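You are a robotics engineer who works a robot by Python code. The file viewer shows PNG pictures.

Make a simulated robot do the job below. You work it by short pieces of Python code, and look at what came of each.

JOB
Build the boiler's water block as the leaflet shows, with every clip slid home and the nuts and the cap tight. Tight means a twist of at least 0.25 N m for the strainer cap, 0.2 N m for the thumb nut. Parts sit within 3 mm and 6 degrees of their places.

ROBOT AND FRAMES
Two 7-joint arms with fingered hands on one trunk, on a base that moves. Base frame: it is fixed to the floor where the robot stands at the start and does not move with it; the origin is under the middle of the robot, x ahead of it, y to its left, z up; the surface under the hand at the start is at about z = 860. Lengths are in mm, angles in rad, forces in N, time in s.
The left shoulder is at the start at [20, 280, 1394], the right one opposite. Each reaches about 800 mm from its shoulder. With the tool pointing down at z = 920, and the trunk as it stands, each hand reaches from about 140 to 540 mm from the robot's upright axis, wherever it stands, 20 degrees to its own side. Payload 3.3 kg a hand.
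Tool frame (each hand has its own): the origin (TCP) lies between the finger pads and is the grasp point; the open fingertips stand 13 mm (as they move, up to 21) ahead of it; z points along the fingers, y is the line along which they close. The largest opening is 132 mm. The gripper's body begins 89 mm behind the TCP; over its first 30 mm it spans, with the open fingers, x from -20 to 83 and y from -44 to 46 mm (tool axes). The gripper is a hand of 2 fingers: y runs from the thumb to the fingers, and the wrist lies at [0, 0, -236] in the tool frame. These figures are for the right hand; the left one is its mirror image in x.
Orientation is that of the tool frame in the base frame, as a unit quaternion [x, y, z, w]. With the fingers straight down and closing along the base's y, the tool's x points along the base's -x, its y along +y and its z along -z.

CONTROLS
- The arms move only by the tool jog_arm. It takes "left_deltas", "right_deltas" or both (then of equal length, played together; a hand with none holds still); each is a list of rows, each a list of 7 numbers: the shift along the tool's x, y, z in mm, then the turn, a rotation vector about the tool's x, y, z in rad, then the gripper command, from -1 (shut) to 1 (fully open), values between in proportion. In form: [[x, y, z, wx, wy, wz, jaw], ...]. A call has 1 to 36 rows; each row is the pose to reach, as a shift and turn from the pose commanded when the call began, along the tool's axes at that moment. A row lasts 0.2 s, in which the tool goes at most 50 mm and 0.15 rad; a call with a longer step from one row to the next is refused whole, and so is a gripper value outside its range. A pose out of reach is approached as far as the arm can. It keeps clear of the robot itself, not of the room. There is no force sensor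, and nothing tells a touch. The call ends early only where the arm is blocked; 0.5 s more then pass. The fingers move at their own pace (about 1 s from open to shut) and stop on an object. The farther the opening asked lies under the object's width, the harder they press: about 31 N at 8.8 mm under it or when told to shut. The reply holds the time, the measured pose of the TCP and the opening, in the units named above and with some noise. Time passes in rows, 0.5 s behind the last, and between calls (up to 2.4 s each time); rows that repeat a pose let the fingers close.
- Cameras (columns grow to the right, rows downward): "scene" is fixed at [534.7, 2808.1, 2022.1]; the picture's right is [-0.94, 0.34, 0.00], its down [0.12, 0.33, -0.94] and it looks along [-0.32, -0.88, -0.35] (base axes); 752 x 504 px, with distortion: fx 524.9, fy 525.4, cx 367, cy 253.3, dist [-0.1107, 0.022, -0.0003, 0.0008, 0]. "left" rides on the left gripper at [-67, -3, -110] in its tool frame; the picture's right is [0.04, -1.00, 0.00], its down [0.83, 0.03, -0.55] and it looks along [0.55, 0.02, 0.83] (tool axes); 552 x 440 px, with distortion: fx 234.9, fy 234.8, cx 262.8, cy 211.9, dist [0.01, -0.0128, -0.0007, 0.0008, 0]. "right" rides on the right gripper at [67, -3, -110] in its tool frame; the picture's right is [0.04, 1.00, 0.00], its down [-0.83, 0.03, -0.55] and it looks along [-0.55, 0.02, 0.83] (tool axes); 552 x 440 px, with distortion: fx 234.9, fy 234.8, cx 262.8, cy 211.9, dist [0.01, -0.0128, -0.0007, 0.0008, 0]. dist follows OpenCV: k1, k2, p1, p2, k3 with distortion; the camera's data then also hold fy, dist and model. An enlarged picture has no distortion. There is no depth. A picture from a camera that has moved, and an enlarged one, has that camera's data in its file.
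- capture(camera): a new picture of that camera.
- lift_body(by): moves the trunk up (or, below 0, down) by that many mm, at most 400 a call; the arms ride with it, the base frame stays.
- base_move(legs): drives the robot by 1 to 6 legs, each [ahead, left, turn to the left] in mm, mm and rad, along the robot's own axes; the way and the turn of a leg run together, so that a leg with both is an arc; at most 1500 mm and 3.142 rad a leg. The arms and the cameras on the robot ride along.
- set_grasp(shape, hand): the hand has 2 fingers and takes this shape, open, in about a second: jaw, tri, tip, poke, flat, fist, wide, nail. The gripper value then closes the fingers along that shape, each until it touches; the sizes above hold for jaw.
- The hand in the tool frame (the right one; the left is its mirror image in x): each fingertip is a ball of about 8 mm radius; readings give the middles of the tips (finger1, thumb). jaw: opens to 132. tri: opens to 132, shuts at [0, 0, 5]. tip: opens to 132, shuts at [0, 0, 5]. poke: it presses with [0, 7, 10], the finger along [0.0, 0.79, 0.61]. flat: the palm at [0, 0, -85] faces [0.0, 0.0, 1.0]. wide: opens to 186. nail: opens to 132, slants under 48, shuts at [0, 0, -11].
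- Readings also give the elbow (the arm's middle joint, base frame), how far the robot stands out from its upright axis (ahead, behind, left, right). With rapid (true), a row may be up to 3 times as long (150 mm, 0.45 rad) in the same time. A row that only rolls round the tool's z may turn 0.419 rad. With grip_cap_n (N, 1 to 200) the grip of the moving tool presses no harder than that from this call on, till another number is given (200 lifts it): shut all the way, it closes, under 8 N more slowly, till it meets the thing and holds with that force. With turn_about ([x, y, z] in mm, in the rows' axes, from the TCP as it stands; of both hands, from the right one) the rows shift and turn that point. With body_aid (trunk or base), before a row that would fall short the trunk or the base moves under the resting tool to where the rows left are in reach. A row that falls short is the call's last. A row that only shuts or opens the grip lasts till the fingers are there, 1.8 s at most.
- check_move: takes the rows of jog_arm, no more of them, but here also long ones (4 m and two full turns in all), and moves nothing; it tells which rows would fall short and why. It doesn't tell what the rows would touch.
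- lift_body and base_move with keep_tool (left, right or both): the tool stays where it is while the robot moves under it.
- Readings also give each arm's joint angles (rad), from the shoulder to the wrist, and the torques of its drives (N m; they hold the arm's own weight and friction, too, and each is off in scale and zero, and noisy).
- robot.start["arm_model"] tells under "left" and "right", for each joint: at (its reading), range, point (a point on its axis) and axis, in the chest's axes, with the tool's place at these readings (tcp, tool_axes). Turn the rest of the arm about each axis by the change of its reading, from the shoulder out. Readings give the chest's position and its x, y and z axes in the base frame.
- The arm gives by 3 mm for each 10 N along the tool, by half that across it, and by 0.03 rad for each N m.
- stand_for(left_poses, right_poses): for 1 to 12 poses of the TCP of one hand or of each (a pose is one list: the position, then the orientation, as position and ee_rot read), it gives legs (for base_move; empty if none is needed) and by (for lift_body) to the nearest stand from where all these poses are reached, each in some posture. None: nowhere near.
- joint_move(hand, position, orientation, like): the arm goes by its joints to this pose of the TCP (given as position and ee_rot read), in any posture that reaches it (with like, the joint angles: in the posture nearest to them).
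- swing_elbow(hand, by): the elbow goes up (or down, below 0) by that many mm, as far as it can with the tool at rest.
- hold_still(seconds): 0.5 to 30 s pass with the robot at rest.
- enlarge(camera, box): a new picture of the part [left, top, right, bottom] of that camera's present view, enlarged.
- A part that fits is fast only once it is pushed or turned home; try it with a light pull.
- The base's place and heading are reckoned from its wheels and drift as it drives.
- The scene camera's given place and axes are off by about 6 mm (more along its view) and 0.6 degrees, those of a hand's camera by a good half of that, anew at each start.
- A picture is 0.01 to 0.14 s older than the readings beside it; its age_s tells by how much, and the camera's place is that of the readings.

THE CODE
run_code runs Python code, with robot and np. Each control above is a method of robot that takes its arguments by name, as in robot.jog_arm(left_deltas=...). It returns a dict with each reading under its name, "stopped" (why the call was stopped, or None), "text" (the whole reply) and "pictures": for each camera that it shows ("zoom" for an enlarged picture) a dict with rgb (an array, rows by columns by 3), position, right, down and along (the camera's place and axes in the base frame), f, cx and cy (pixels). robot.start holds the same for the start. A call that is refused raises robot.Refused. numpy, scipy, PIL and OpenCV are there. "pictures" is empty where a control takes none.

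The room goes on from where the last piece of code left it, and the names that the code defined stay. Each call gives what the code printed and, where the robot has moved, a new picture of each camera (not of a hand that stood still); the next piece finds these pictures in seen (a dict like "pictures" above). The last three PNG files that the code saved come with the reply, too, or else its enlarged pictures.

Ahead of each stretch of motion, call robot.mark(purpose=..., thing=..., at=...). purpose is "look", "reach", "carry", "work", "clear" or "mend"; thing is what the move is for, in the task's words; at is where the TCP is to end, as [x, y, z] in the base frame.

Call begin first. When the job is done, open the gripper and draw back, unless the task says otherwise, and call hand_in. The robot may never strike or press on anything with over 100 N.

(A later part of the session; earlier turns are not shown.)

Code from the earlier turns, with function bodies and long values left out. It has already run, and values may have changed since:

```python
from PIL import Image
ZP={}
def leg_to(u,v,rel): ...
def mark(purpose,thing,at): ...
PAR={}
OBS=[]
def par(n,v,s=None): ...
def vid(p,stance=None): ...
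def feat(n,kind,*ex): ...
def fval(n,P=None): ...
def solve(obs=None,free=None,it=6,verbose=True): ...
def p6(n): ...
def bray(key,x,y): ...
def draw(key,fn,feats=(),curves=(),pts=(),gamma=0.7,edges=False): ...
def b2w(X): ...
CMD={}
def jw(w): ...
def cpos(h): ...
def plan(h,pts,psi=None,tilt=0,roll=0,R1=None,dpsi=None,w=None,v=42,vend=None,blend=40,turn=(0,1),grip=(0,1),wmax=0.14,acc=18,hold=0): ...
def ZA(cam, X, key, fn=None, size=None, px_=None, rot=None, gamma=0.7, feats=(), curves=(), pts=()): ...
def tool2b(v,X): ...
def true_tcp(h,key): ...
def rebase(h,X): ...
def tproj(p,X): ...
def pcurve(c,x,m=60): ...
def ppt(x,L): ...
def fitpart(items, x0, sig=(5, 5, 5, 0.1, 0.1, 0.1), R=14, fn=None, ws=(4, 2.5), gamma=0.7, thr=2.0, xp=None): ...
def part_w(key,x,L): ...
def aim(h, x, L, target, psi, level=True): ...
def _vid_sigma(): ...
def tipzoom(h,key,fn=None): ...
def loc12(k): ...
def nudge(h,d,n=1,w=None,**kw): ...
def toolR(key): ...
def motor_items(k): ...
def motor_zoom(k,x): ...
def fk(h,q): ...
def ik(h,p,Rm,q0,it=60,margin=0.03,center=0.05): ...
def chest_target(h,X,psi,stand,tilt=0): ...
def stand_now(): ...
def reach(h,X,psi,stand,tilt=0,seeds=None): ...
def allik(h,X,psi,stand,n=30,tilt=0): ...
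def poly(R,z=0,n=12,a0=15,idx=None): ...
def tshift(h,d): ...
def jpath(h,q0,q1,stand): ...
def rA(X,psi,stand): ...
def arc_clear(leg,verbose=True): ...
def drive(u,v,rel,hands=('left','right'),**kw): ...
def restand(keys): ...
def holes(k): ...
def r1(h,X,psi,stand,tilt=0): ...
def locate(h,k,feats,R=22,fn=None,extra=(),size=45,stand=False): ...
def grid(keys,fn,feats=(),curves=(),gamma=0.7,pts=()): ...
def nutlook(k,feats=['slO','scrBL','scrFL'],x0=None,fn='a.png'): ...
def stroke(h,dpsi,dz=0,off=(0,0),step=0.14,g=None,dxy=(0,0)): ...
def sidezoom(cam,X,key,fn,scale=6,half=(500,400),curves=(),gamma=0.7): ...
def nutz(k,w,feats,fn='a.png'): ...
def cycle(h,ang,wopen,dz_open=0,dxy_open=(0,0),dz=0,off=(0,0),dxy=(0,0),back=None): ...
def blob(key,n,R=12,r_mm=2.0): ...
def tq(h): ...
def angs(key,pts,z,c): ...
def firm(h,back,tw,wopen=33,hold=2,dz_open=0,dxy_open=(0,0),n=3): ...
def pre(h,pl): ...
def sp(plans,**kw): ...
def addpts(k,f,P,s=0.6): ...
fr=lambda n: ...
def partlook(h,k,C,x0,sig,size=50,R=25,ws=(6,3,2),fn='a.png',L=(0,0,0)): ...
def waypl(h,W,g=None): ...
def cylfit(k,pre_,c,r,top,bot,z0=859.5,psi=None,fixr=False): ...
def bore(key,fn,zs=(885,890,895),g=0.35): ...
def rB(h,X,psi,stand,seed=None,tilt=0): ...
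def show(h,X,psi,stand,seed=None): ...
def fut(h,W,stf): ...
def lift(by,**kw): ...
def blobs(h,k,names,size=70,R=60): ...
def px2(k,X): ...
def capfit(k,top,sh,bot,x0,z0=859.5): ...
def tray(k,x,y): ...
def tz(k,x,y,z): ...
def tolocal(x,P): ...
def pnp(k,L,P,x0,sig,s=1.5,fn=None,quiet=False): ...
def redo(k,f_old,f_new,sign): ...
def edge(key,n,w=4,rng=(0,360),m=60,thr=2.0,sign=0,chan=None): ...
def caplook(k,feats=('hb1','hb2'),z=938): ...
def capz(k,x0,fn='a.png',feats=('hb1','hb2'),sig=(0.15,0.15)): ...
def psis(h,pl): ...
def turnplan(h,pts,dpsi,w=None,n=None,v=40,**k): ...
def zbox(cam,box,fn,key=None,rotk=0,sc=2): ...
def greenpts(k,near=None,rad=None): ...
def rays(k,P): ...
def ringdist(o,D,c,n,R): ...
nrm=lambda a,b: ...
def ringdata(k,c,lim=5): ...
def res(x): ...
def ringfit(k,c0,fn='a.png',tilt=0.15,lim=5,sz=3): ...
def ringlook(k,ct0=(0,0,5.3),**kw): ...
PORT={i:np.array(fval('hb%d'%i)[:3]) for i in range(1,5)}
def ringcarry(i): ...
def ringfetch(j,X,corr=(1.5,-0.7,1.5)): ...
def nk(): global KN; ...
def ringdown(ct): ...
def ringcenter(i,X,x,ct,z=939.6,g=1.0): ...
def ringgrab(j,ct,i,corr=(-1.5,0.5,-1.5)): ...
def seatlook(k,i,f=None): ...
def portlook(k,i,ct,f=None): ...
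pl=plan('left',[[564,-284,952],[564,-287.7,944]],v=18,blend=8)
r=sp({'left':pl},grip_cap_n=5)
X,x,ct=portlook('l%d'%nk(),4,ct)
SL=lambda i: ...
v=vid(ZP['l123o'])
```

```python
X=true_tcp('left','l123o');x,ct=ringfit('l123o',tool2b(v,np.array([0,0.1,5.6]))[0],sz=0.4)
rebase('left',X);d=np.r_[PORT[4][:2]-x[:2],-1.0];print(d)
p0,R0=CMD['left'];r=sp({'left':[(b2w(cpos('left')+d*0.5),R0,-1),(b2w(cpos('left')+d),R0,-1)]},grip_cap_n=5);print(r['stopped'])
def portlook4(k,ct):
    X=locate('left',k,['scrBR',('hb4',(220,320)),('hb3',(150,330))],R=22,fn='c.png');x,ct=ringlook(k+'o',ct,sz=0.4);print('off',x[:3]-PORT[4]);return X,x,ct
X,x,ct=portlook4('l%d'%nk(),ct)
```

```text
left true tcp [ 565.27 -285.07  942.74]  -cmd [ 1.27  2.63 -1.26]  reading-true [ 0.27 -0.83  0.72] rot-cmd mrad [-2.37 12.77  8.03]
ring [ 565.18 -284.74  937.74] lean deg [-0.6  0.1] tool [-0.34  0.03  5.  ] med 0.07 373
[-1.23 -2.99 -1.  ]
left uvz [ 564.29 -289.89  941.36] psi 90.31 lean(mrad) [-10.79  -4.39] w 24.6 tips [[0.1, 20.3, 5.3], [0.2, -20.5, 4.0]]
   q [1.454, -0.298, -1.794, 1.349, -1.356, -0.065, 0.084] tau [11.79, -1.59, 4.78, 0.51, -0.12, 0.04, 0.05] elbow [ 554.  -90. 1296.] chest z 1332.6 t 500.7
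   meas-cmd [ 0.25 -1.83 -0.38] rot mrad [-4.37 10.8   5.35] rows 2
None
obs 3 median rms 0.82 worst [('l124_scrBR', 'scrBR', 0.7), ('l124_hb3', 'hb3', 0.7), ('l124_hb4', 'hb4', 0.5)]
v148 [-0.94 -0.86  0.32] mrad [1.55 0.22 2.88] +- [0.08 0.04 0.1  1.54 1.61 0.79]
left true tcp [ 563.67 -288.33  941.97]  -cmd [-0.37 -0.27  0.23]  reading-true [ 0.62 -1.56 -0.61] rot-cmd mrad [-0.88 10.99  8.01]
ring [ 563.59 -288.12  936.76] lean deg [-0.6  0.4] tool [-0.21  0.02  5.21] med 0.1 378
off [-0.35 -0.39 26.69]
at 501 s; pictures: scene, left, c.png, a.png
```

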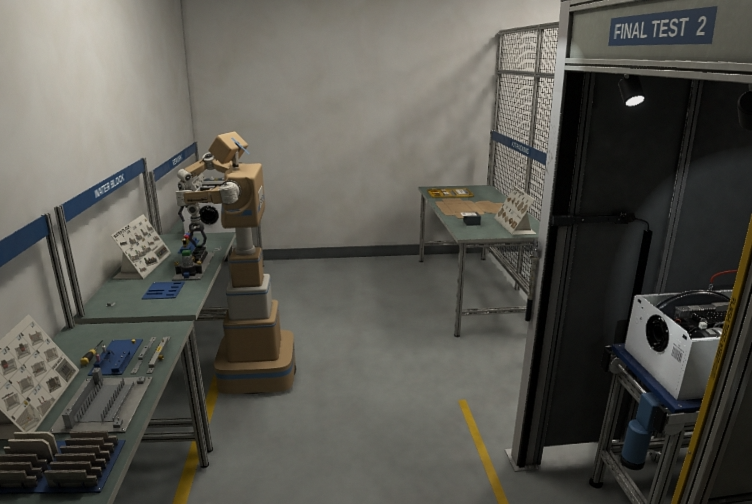

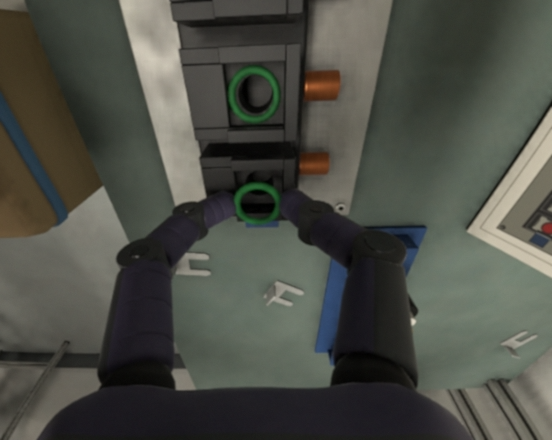

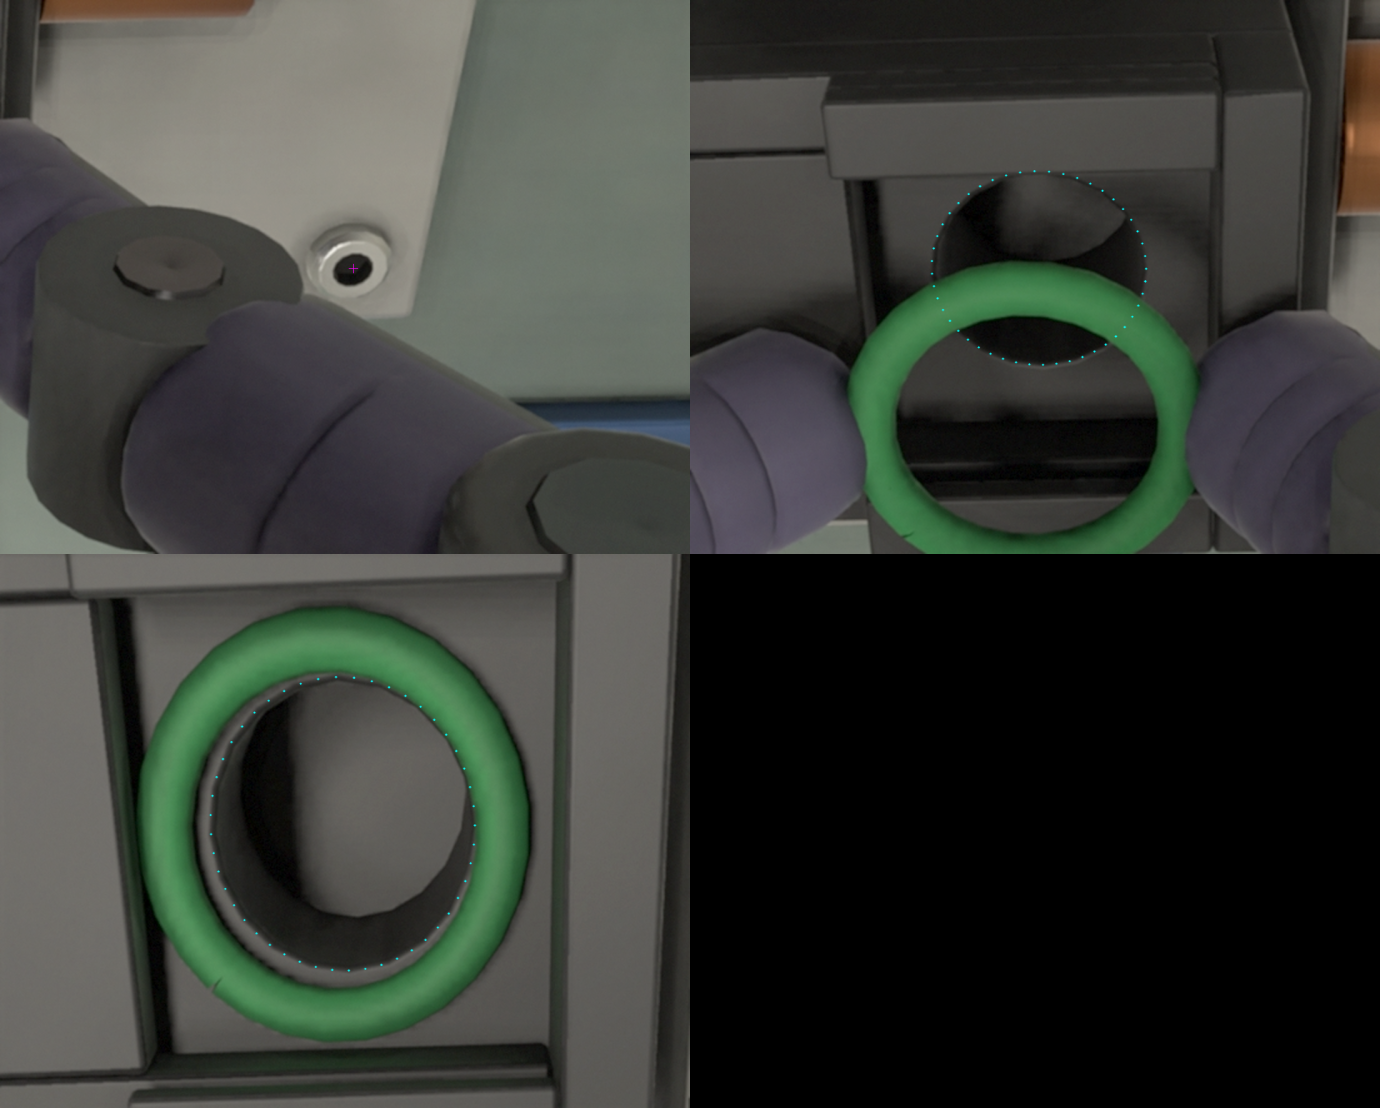

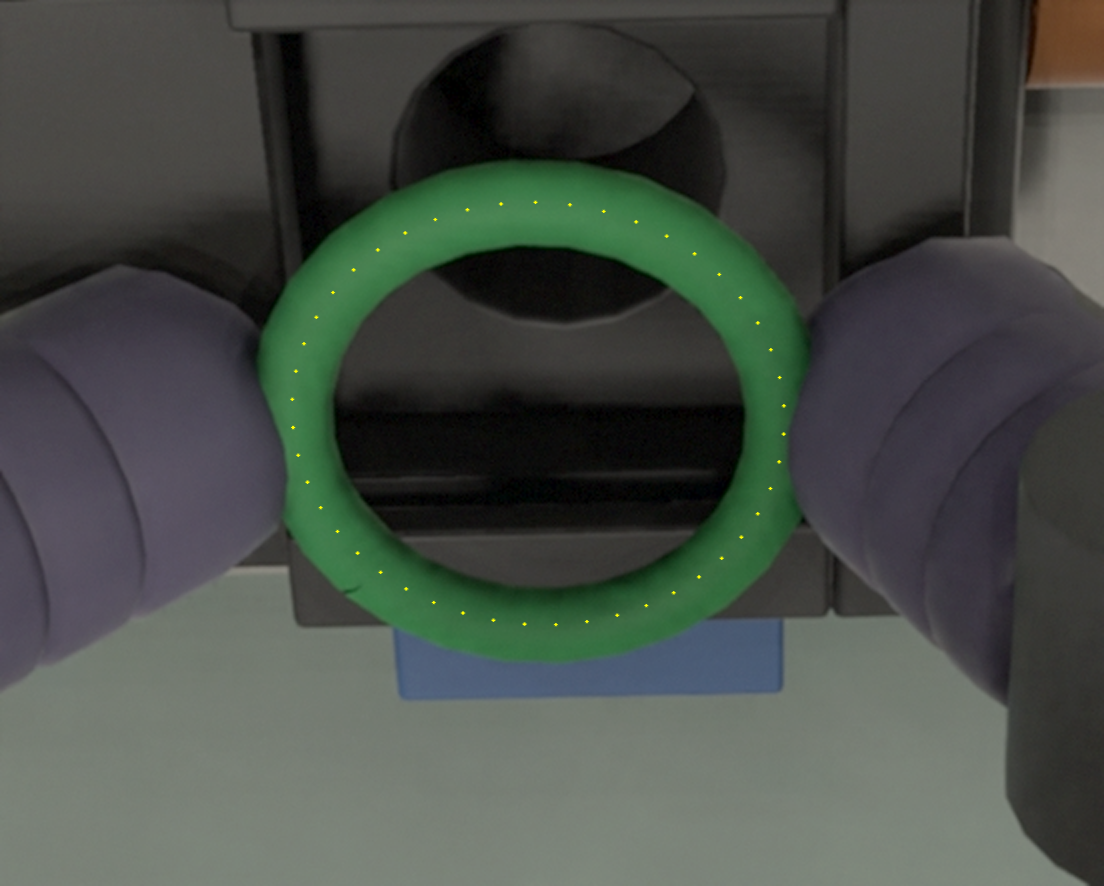

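```python
mark('clear','O-ring in port 4',[564,-287.7,942])
p,R0=CMD['left'];r=sp({'left':[(p,R0,jw(37))]},grip_cap_n=5)
X,x=seatlook('l%d'%nk(),4,f=['scrBR',('hb3',(150,330))])
```

```text
left uvz [ 564.48 -289.84  941.46] psi 90.38 lean(mrad) [-10.8  -4.4] w 36.3 tips [[0.1, 26.1, 5.0], [-0.3, -27.1, 5.3]]
   q [1.454, -0.298, -1.794, 1.349, -1.356, -0.065, 0.084] tau [11.65, -1.24, 4.82, 0.57, -0.07, -0.04, -0.02] elbow [ 554.  -90. 1296.] chest z 1332.6 t 501.6
   meas-cmd [ 0.44 -1.78 -0.28] rot mrad [-4.37 10.81  6.56] rows 1
obs 2 median rms 0.89 worst [('l125_hb3', 'hb3', 0.7), ('l125_scrBR', 'scrBR', 0.6)]
v149 [-1.44 -0.79  0.7 ] mrad [-2.1   0.39 -2.59] +- [0.11 0.05 0.29 1.62 1.89 1.05]
left true tcp [ 563.25 -288.42  942.44]  -cmd [-0.78 -0.36  0.7 ]  reading-true [ 1.23 -1.42 -0.98] rot-cmd mrad [-4.52  9.98  3.02]
ring [ 562.81 -287.65  912.37] lean deg [-0.4  1.6] tool [-0.88  0.15 30.07] med 0.07 341
off [-1.13  0.08  2.29]
at 502 s; pictures: scene, left, a.png
```

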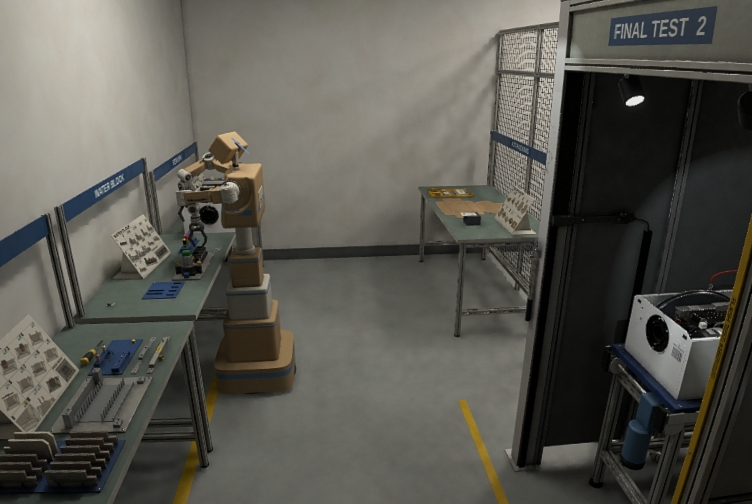

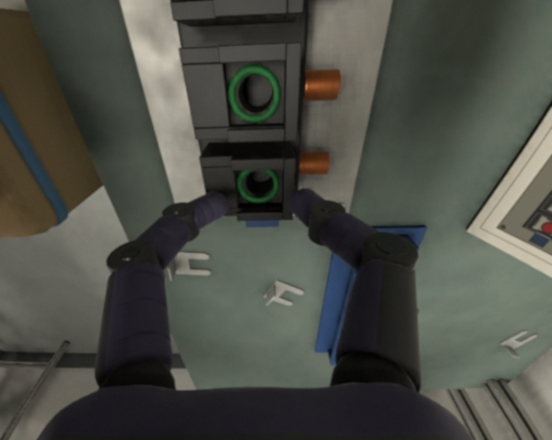

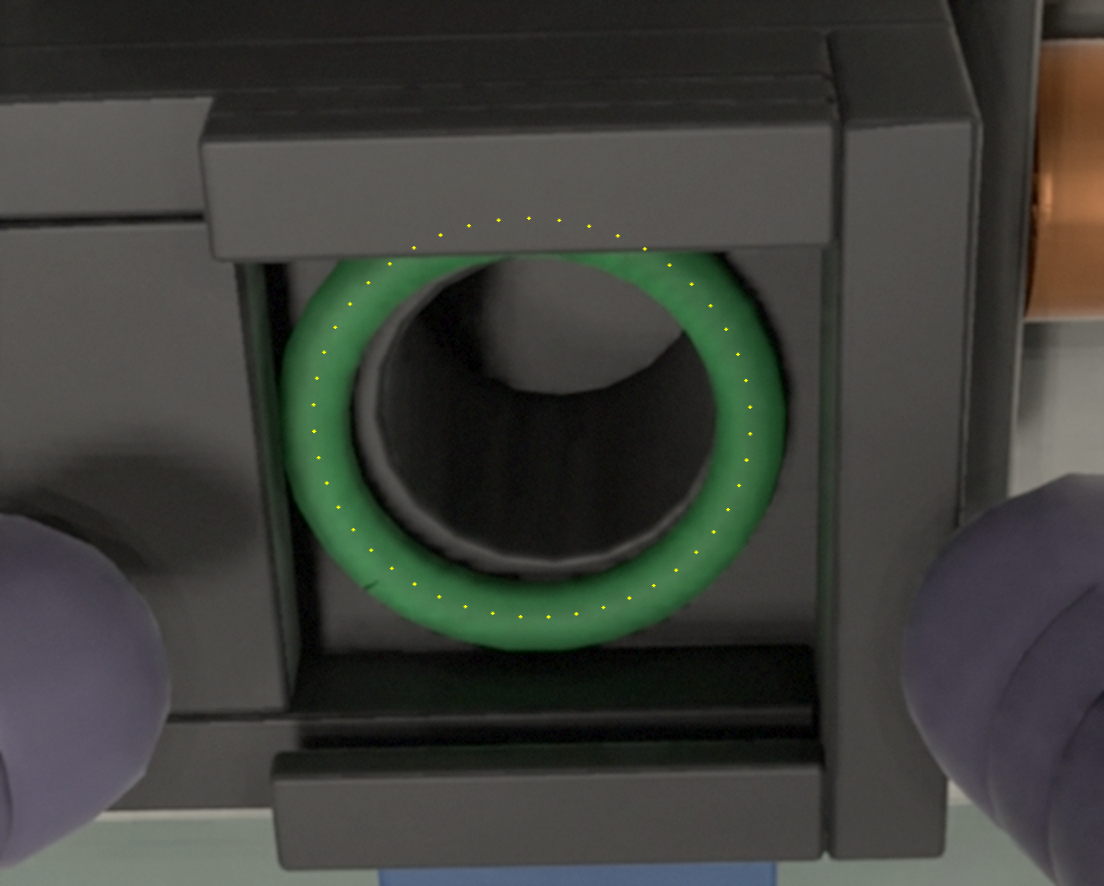

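```python
grid(['r94se','r94sa','r94tw','r95ve','r95tw','r95sa'],'a.png')
c=robot.capture(camera='right');Image.fromarray(c['pictures']['right']['rgb']).resize((1104,880),Image.LANCZOS).save('b.png')
print([k for k in ZP if k[0] not in 'lr' or 'lea' in k or 'lf' in k])
```

```text
['s0a', 's0b', 's0c', 's0d', 'full_left', 'full_right', 'full_scene', 's3a', 's6a', 's9a', 's13a', 's0full', 's23a', 's23b', 's26b', 's27b', 's49m', 's52', 's62', 's67', 's73', 's94', 't3', 't4']
at 502 s; pictures: a.png, b.png
```

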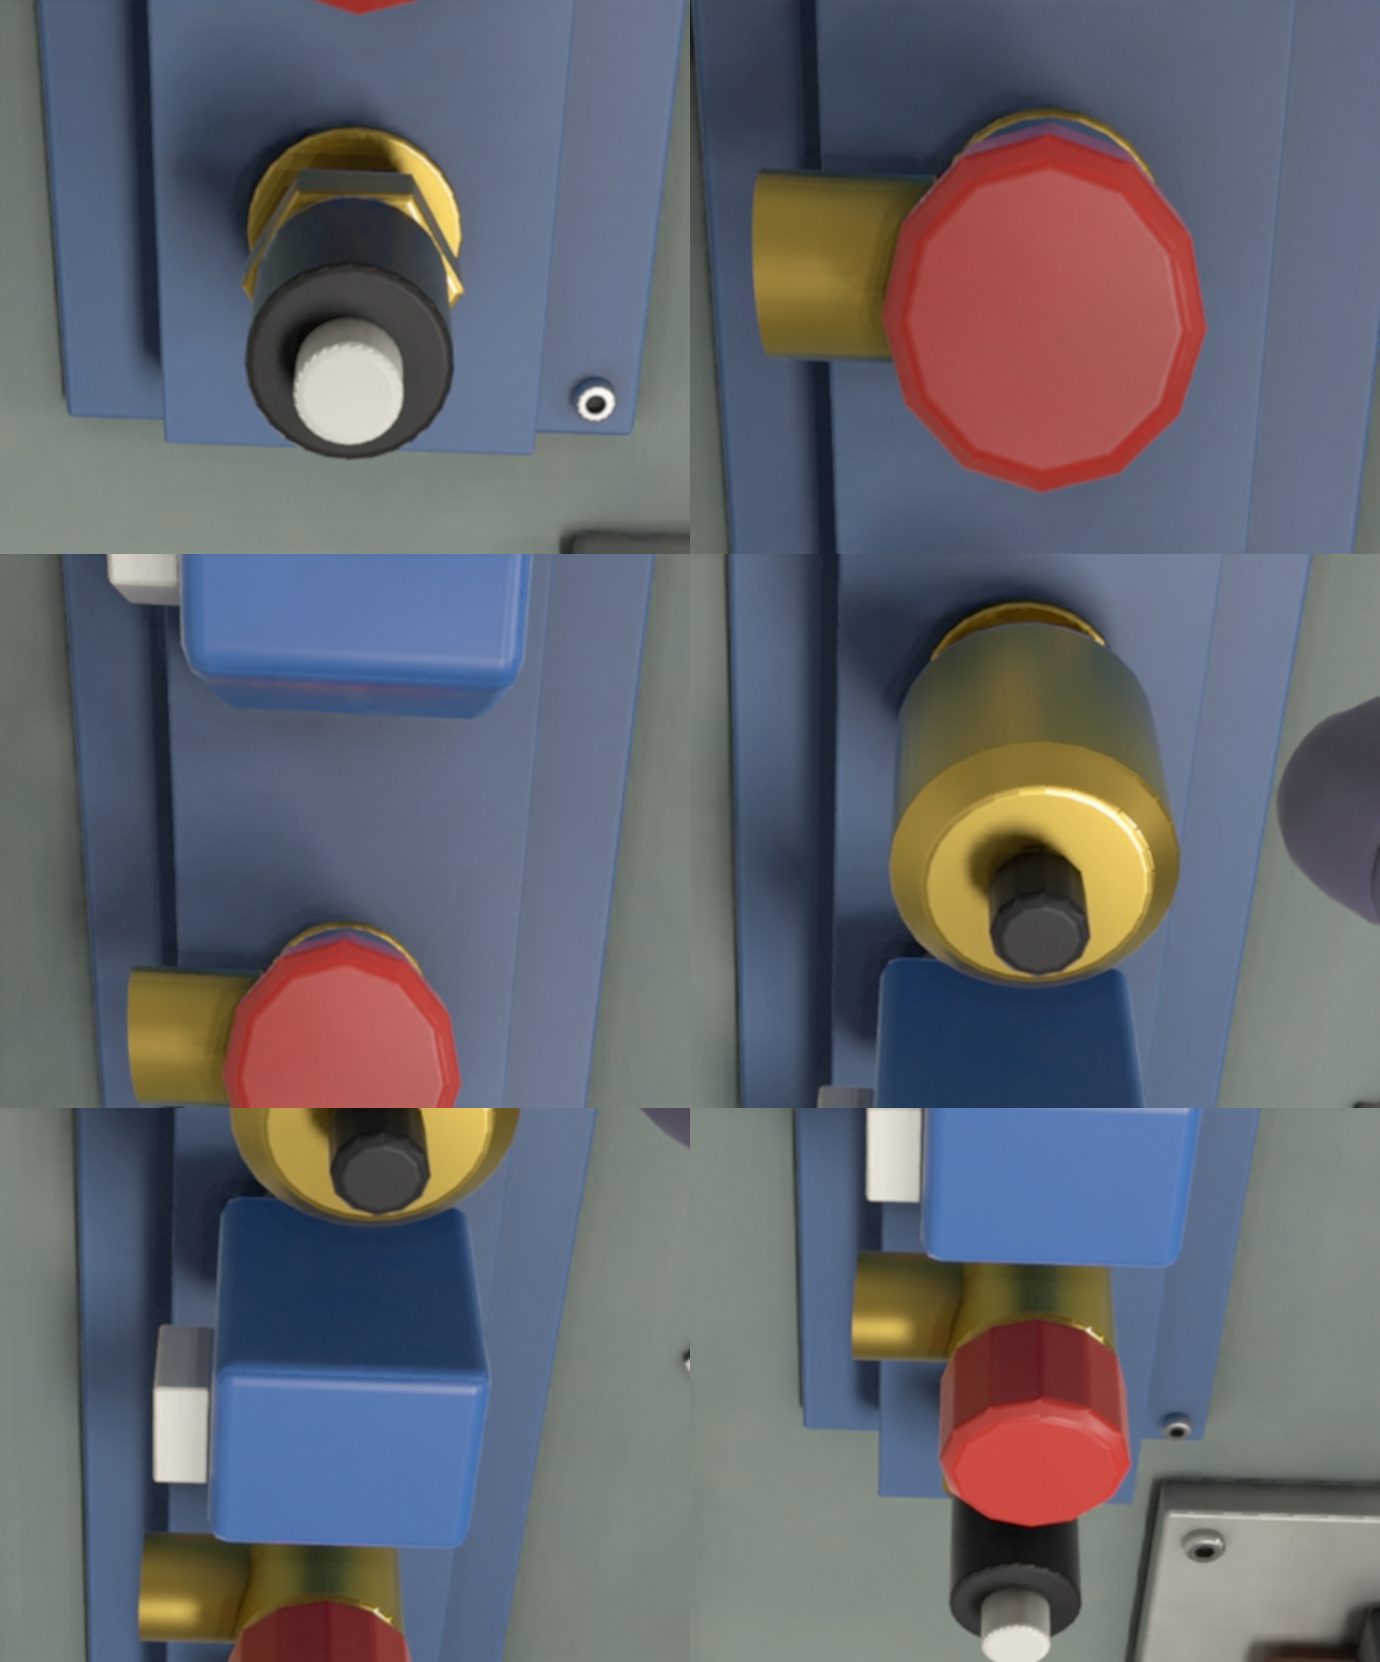

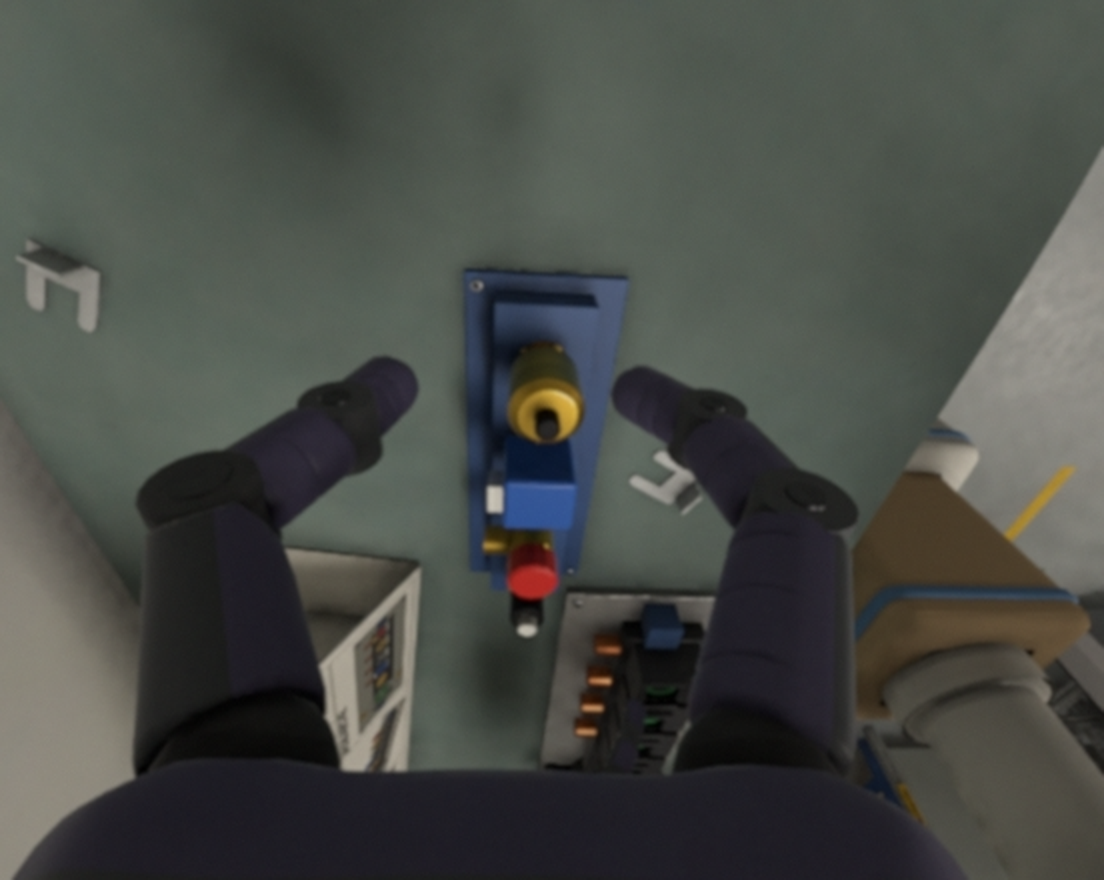

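```python
rebase('left',X);mark('clear','O-rings in their ports',[630,100,1010])
pl=plan('left',[X+[2,10,22],[600,-215,968],[668,-60,975],[672,40,990],[632,100,1010]],psi=90,v=45,blend=40)
r=sp({'left':pl},grip_cap_n=5);print(r['stopped'])
print(leg_to(260,-135,0))
W=[[683,-518,990,270],[683,-518,925,270],[683,-518,1010,270],[620,-330,1030,270],[564,-126,1010,270],[564,-120,945,270],[564,-126,1010,270],[683,-572,1010,270],[683,-572,920,270]]
ok=fut('right',W,(260,-135,0,1332));print(ok)
if ok and not r['stopped']:
    mark('reach','3-way valve',[686,-498,1010]);r=drive(260,-135,0);print(r['stopped'])
```

```text
left uvz [ 632.69   98.35 1007.78] psi 90.38 lean(mrad) [-10.8  -4.4] w 36.6 tips [[0.1, 26.1, 5.0], [-0.3, -27.1, 5.3]]
   q [1.873, 0.874, -2.1, 1.864, -1.234, 0.105, -0.613] tau [10.45, -2.5, 5.15, 0.22, -0.12, -0.06, 0.07] elbow [ 489.  226. 1380.] chest z 1332.0 t 505.3
   meas-cmd [ 0.69 -1.65 -2.22] rot mrad [-4.37 10.81  6.56] rows 13
None
[-11.339494251002316, 125.35647853661413, -0.0015452915353703078]
True
stand [ 256.7 -134.5    0.4 1332.9]
left uvz [ 623.09  220.38 1008.1 ] psi 90.22 lean(mrad) [-11.2   -1.59] w 36.6 tips [[0.1, 26.1, 5.0], [-0.3, -27.1, 5.3]]
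   q [1.873, 0.869, -2.098, 1.866, -1.234, 0.106, -0.609] tau [10.41, -1.46, 4.64, -0.33, -0.05, 0.0, 0.02] elbow [ 478.  351. 1381.] chest z 1332.9 t 506.7
   meas-cmd [ 7.65 -7.29 -2.03] rot mrad [-1.59 11.2  -1.24]
right uvz [ 686.62 -501.54 1008.27] psi 270.63 lean(mrad) [-3.61  5.19] w 54.5 tips [[-0.1, 34.6, 5.8], [0.6, -35.5, 5.5]]
   q [1.89, 0.698, -2.218, 1.531, -1.138, 0.258, -0.77] tau [13.97, -2.59, 4.08, -1.1, -0.09, -0.03, -0.06] elbow [ 510. -584. 1389.] chest z 1332.9 t 506.7
   meas-cmd [ 1.34 -6.13 -2.38] rot mrad [ 5.18  3.63 -5.79]
None
at 507 s; pictures: scene, right, left
```

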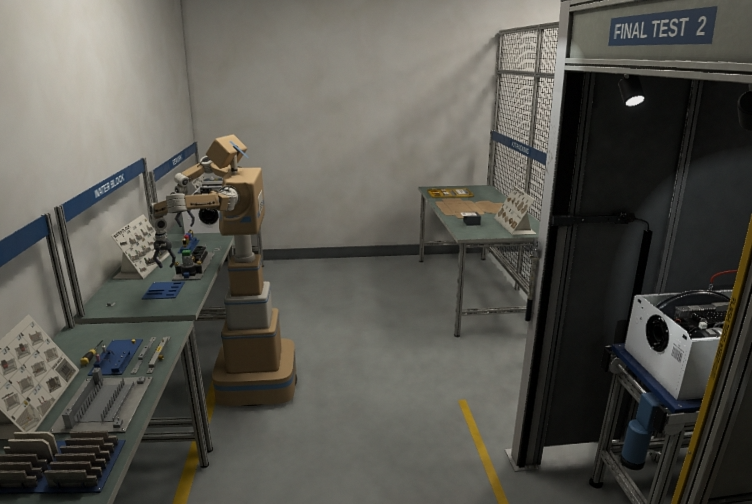

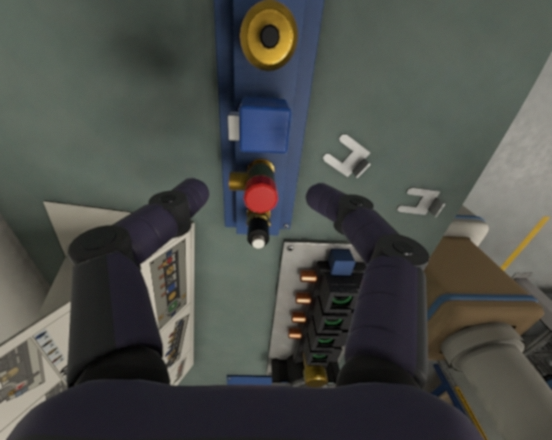

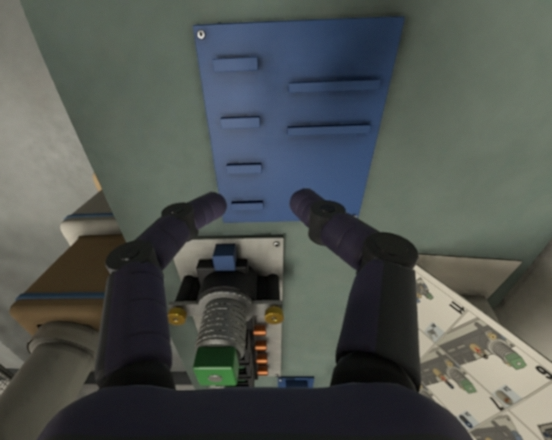

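```python
n=nk();kr=blobs('right','r%d'%n,['scrBR','rackscr']);kl=blobs('left','l%d'%n,['trayscr2','trayscr','scrBL'])
restand(kr+kl);Xr=true_tcp('right',kr[0]);Xl=true_tcp('left',kl[0]);print(stand_now())
grid(kr+kl,'a.png',feats=['scrBR','rackscr','trayscr2','trayscr','scrBL'])
```

```text
obs 5 median rms 0.14 worst [('l126_trayscr', 'trayscr', 10.1), ('l126_scrBL', 'scrBL', 1.5), ('r126_rackscr', 'rackscr', 0.1), ('l126_trayscr2', 'trayscr2', 0.1), ('r126_scrBR', 'scrBR', 0.1)]
st6 [-2.   -3.26  0.  ] mrad [  1.41  -1.24 -12.98] +- [0.69 0.78 0.54 1.4  1.47 1.58]
right true tcp [ 686.79 -499.07 1009.29]  -cmd [ 2.5  -4.94 -1.65]  reading-true [-1.14 -1.19 -0.74] rot-cmd mrad [ 3.22  4.45 -8.11]
left true tcp [ 620.36  222.95 1008.28]  -cmd [ 7.19 -5.87 -2.33]  reading-true [ 0.48 -1.4   0.31] rot-cmd mrad [-0.61  8.07 -2.37]
(np.float64(256.0008347723451), np.float64(-133.5730407886209), np.float64(0.4762962477103638), 1332.9)
at 507 s; pictures: a.png
```

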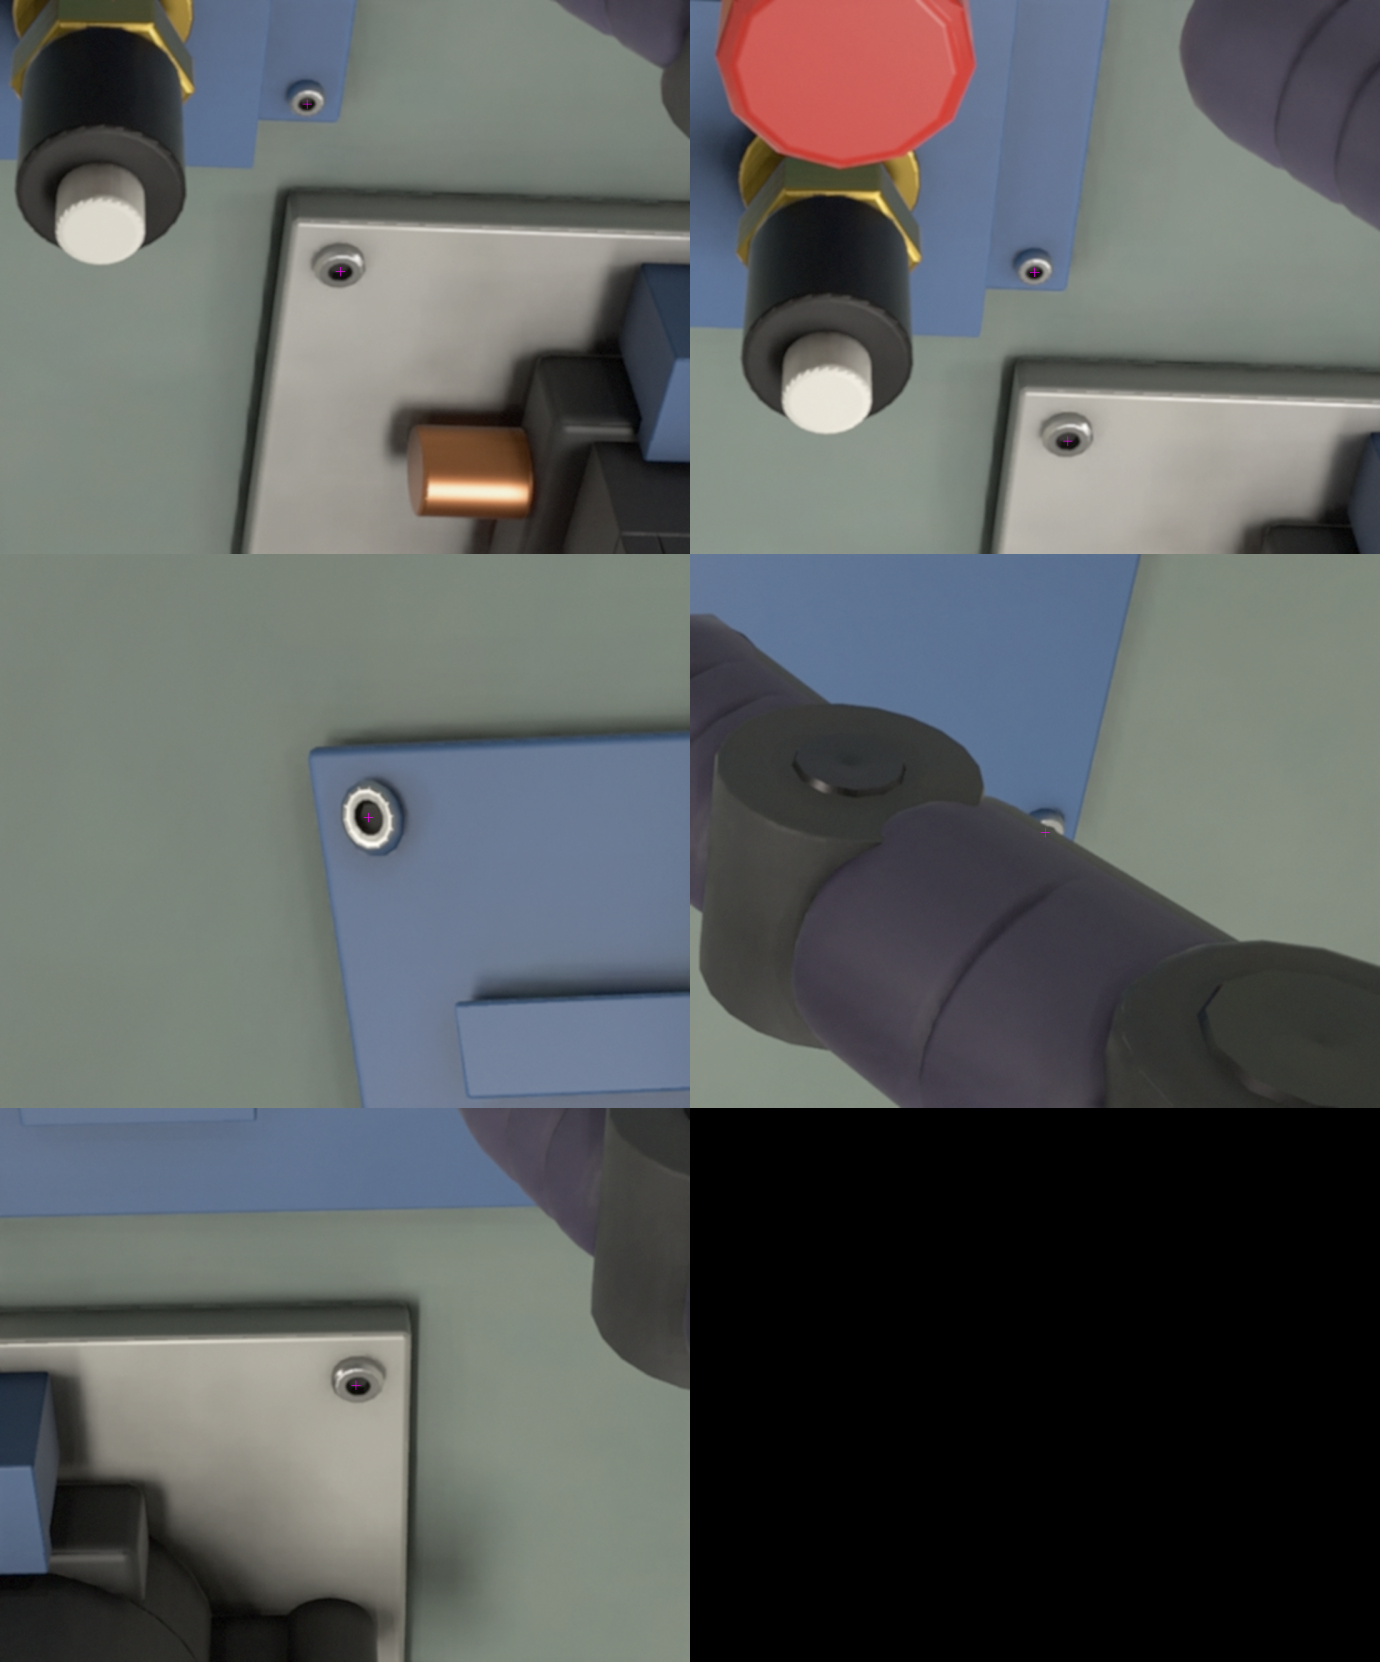

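```python
OBS[:]=[o for o in OBS if o['key']!='l126_trayscr']
restand(kr+kl);Xr=true_tcp('right',kr[0]);Xl=true_tcp('left',kl[0]);print(stand_now());rebase('right',Xr);rebase('left',Xl)
for nm,P,s in (('tw',[684,-518,925],75),('ve',[684,-572,935],60),('sa',[686,-462,925],70),('se',[684,-407,915],65),('k1',[478,-416,864],70),('k2',[585,-472,864],70)):
    ZA('right',P,'r126'+nm,size=s,rot=False)
draw('r126tw','a.png');grid(['r126ve','r126sa','r126se','r126k2'],'b.png')
zbox('right',[125,228,225,348],'c.png',key='r126lf')
for k in ('r94se','r95tw','r126tw'): print(k,vid(ZP[k]),bray(k,552,440))
```

```text
obs 4 median rms 0.13 worst [('l126_scrBL', 'scrBL', 0.2), ('r126_rackscr', 'rackscr', 0.2), ('r126_scrBR', 'scrBR', 0.1), ('l126_trayscr2', 'trayscr2', 0.1)]
st6 [-1.98 -3.19 -0.09] mrad [  1.07  -0.44 -12.43] +- [0.69 0.78 0.54 1.4  1.49 1.59]
right true tcp [ 686.79 -499.01 1009.25]  -cmd [ 2.62 -4.92 -1.64]  reading-true [-1.27 -1.21 -0.75] rot-cmd mrad [ 3.24  4.35 -8.15]
left true tcp [ 620.5   223.01 1007.88]  -cmd [ 7.05 -5.9  -2.5 ]  reading-true [ 0.61 -1.38  0.47] rot-cmd mrad [-1.    9.54 -2.81]
(np.float64(255.26615022262638), np.float64(-133.63643605047181), np.float64(0.44476391613837485), 1332.9)
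r94se v118 (array([ 682.77, -485.25, 1119.12]), array([ 0.01,  0.35, -0.94]))
r95tw v121 (array([ 699.13, -689.77, 1118.64]), array([-0.06,  0.66, -0.75]))
r126tw v150 (array([ 687.93, -565.53, 1117.25]), array([-0.02,  0.24, -0.97]))
at 507 s; pictures: a.png, b.png, c.png
```

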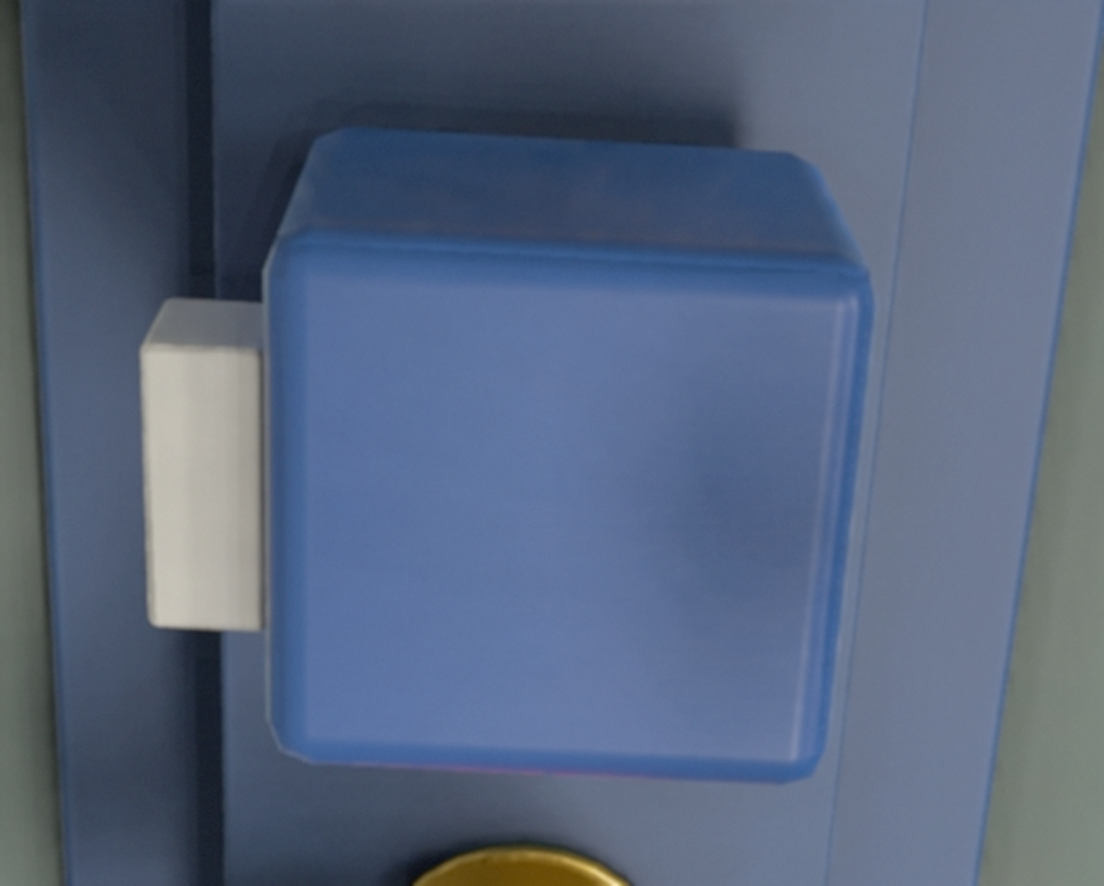

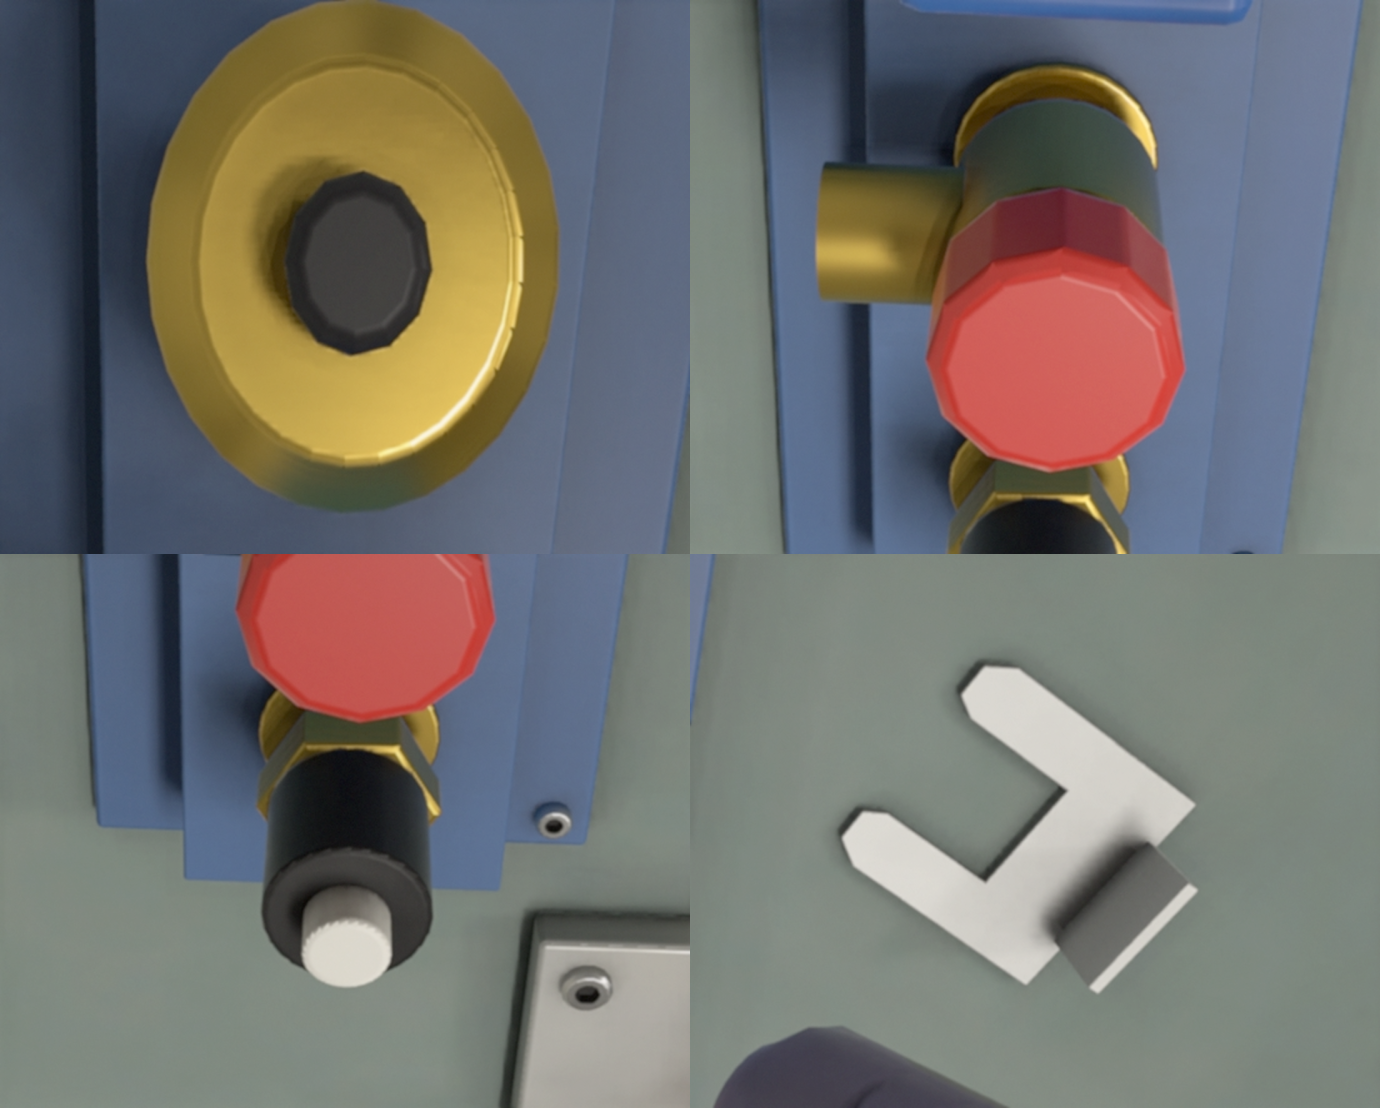

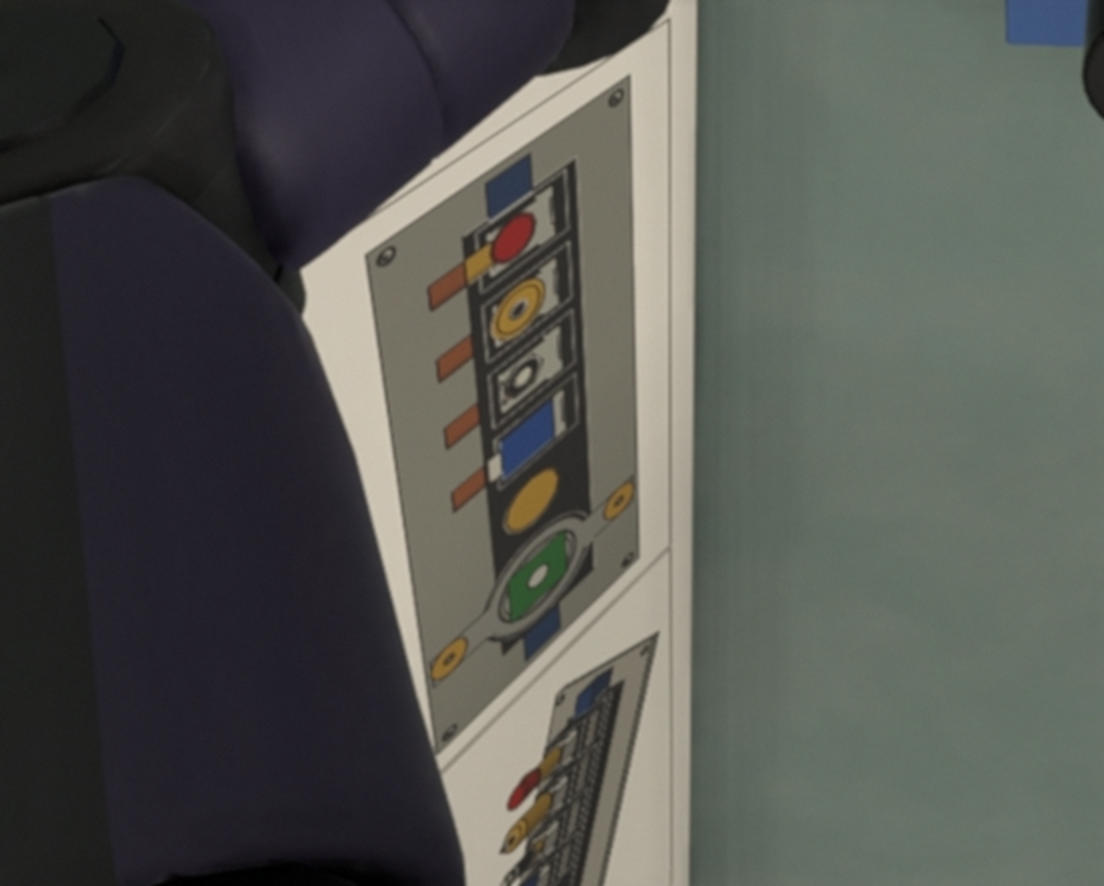

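```python
for v_ in ('v118','v121','v150'): print(v_,[(o['key'],o['f']) for o in OBS if o['v']==v_]);p6(v_)
def tri(*a):
    A=np.zeros((3,3));b=np.zeros(3);Rs=[]
    for k,x,y in a:
        o,d=bray(k,x,y);M=np.eye(3)-np.outer(d,d);A+=M;b+=M@o;Rs.append((o,M))
    P=np.linalg.solve(A,b);return P.round(2),[round(float(np.linalg.norm(M@(P-o))),2) for o,M in Rs]
draw('r95tw','a.png',feats=['scrBR','rackscr']);draw('r95sa','b.png',feats=['scrBR','rackscr']);draw('r94se','c.png',feats=['scrBR','rackscr'])
```

```text
v118 [('r94_scrFR', 'scrFR'), ('r94_scrBR', 'scrBR'), ('r94_rackscr', 'rackscr')]
v118 [-0.32 -0.16  0.29] mrad [-0.33 -0.33  2.5 ] +- [0.3  0.34 0.47 1.85 1.65 1.23]
v121 [('r95_rackscr', 'rackscr'), ('r95_scrBR', 'scrBR')]
v121 [ 0.72 -0.23 -0.28] mrad [-0.63 -0.48 -1.02] +- [0.77 0.82 0.76 1.76 1.97 1.84]
v150 [('r126_scrBR', 'scrBR'), ('r126_rackscr', 'rackscr')]
v150 [0.44 0.04 0.02] mrad [-0.   -0.33 -0.19] +- [0.78 0.76 0.78 1.87 1.98 1.88]
at 507 s; pictures: a.png, b.png, c.png
```

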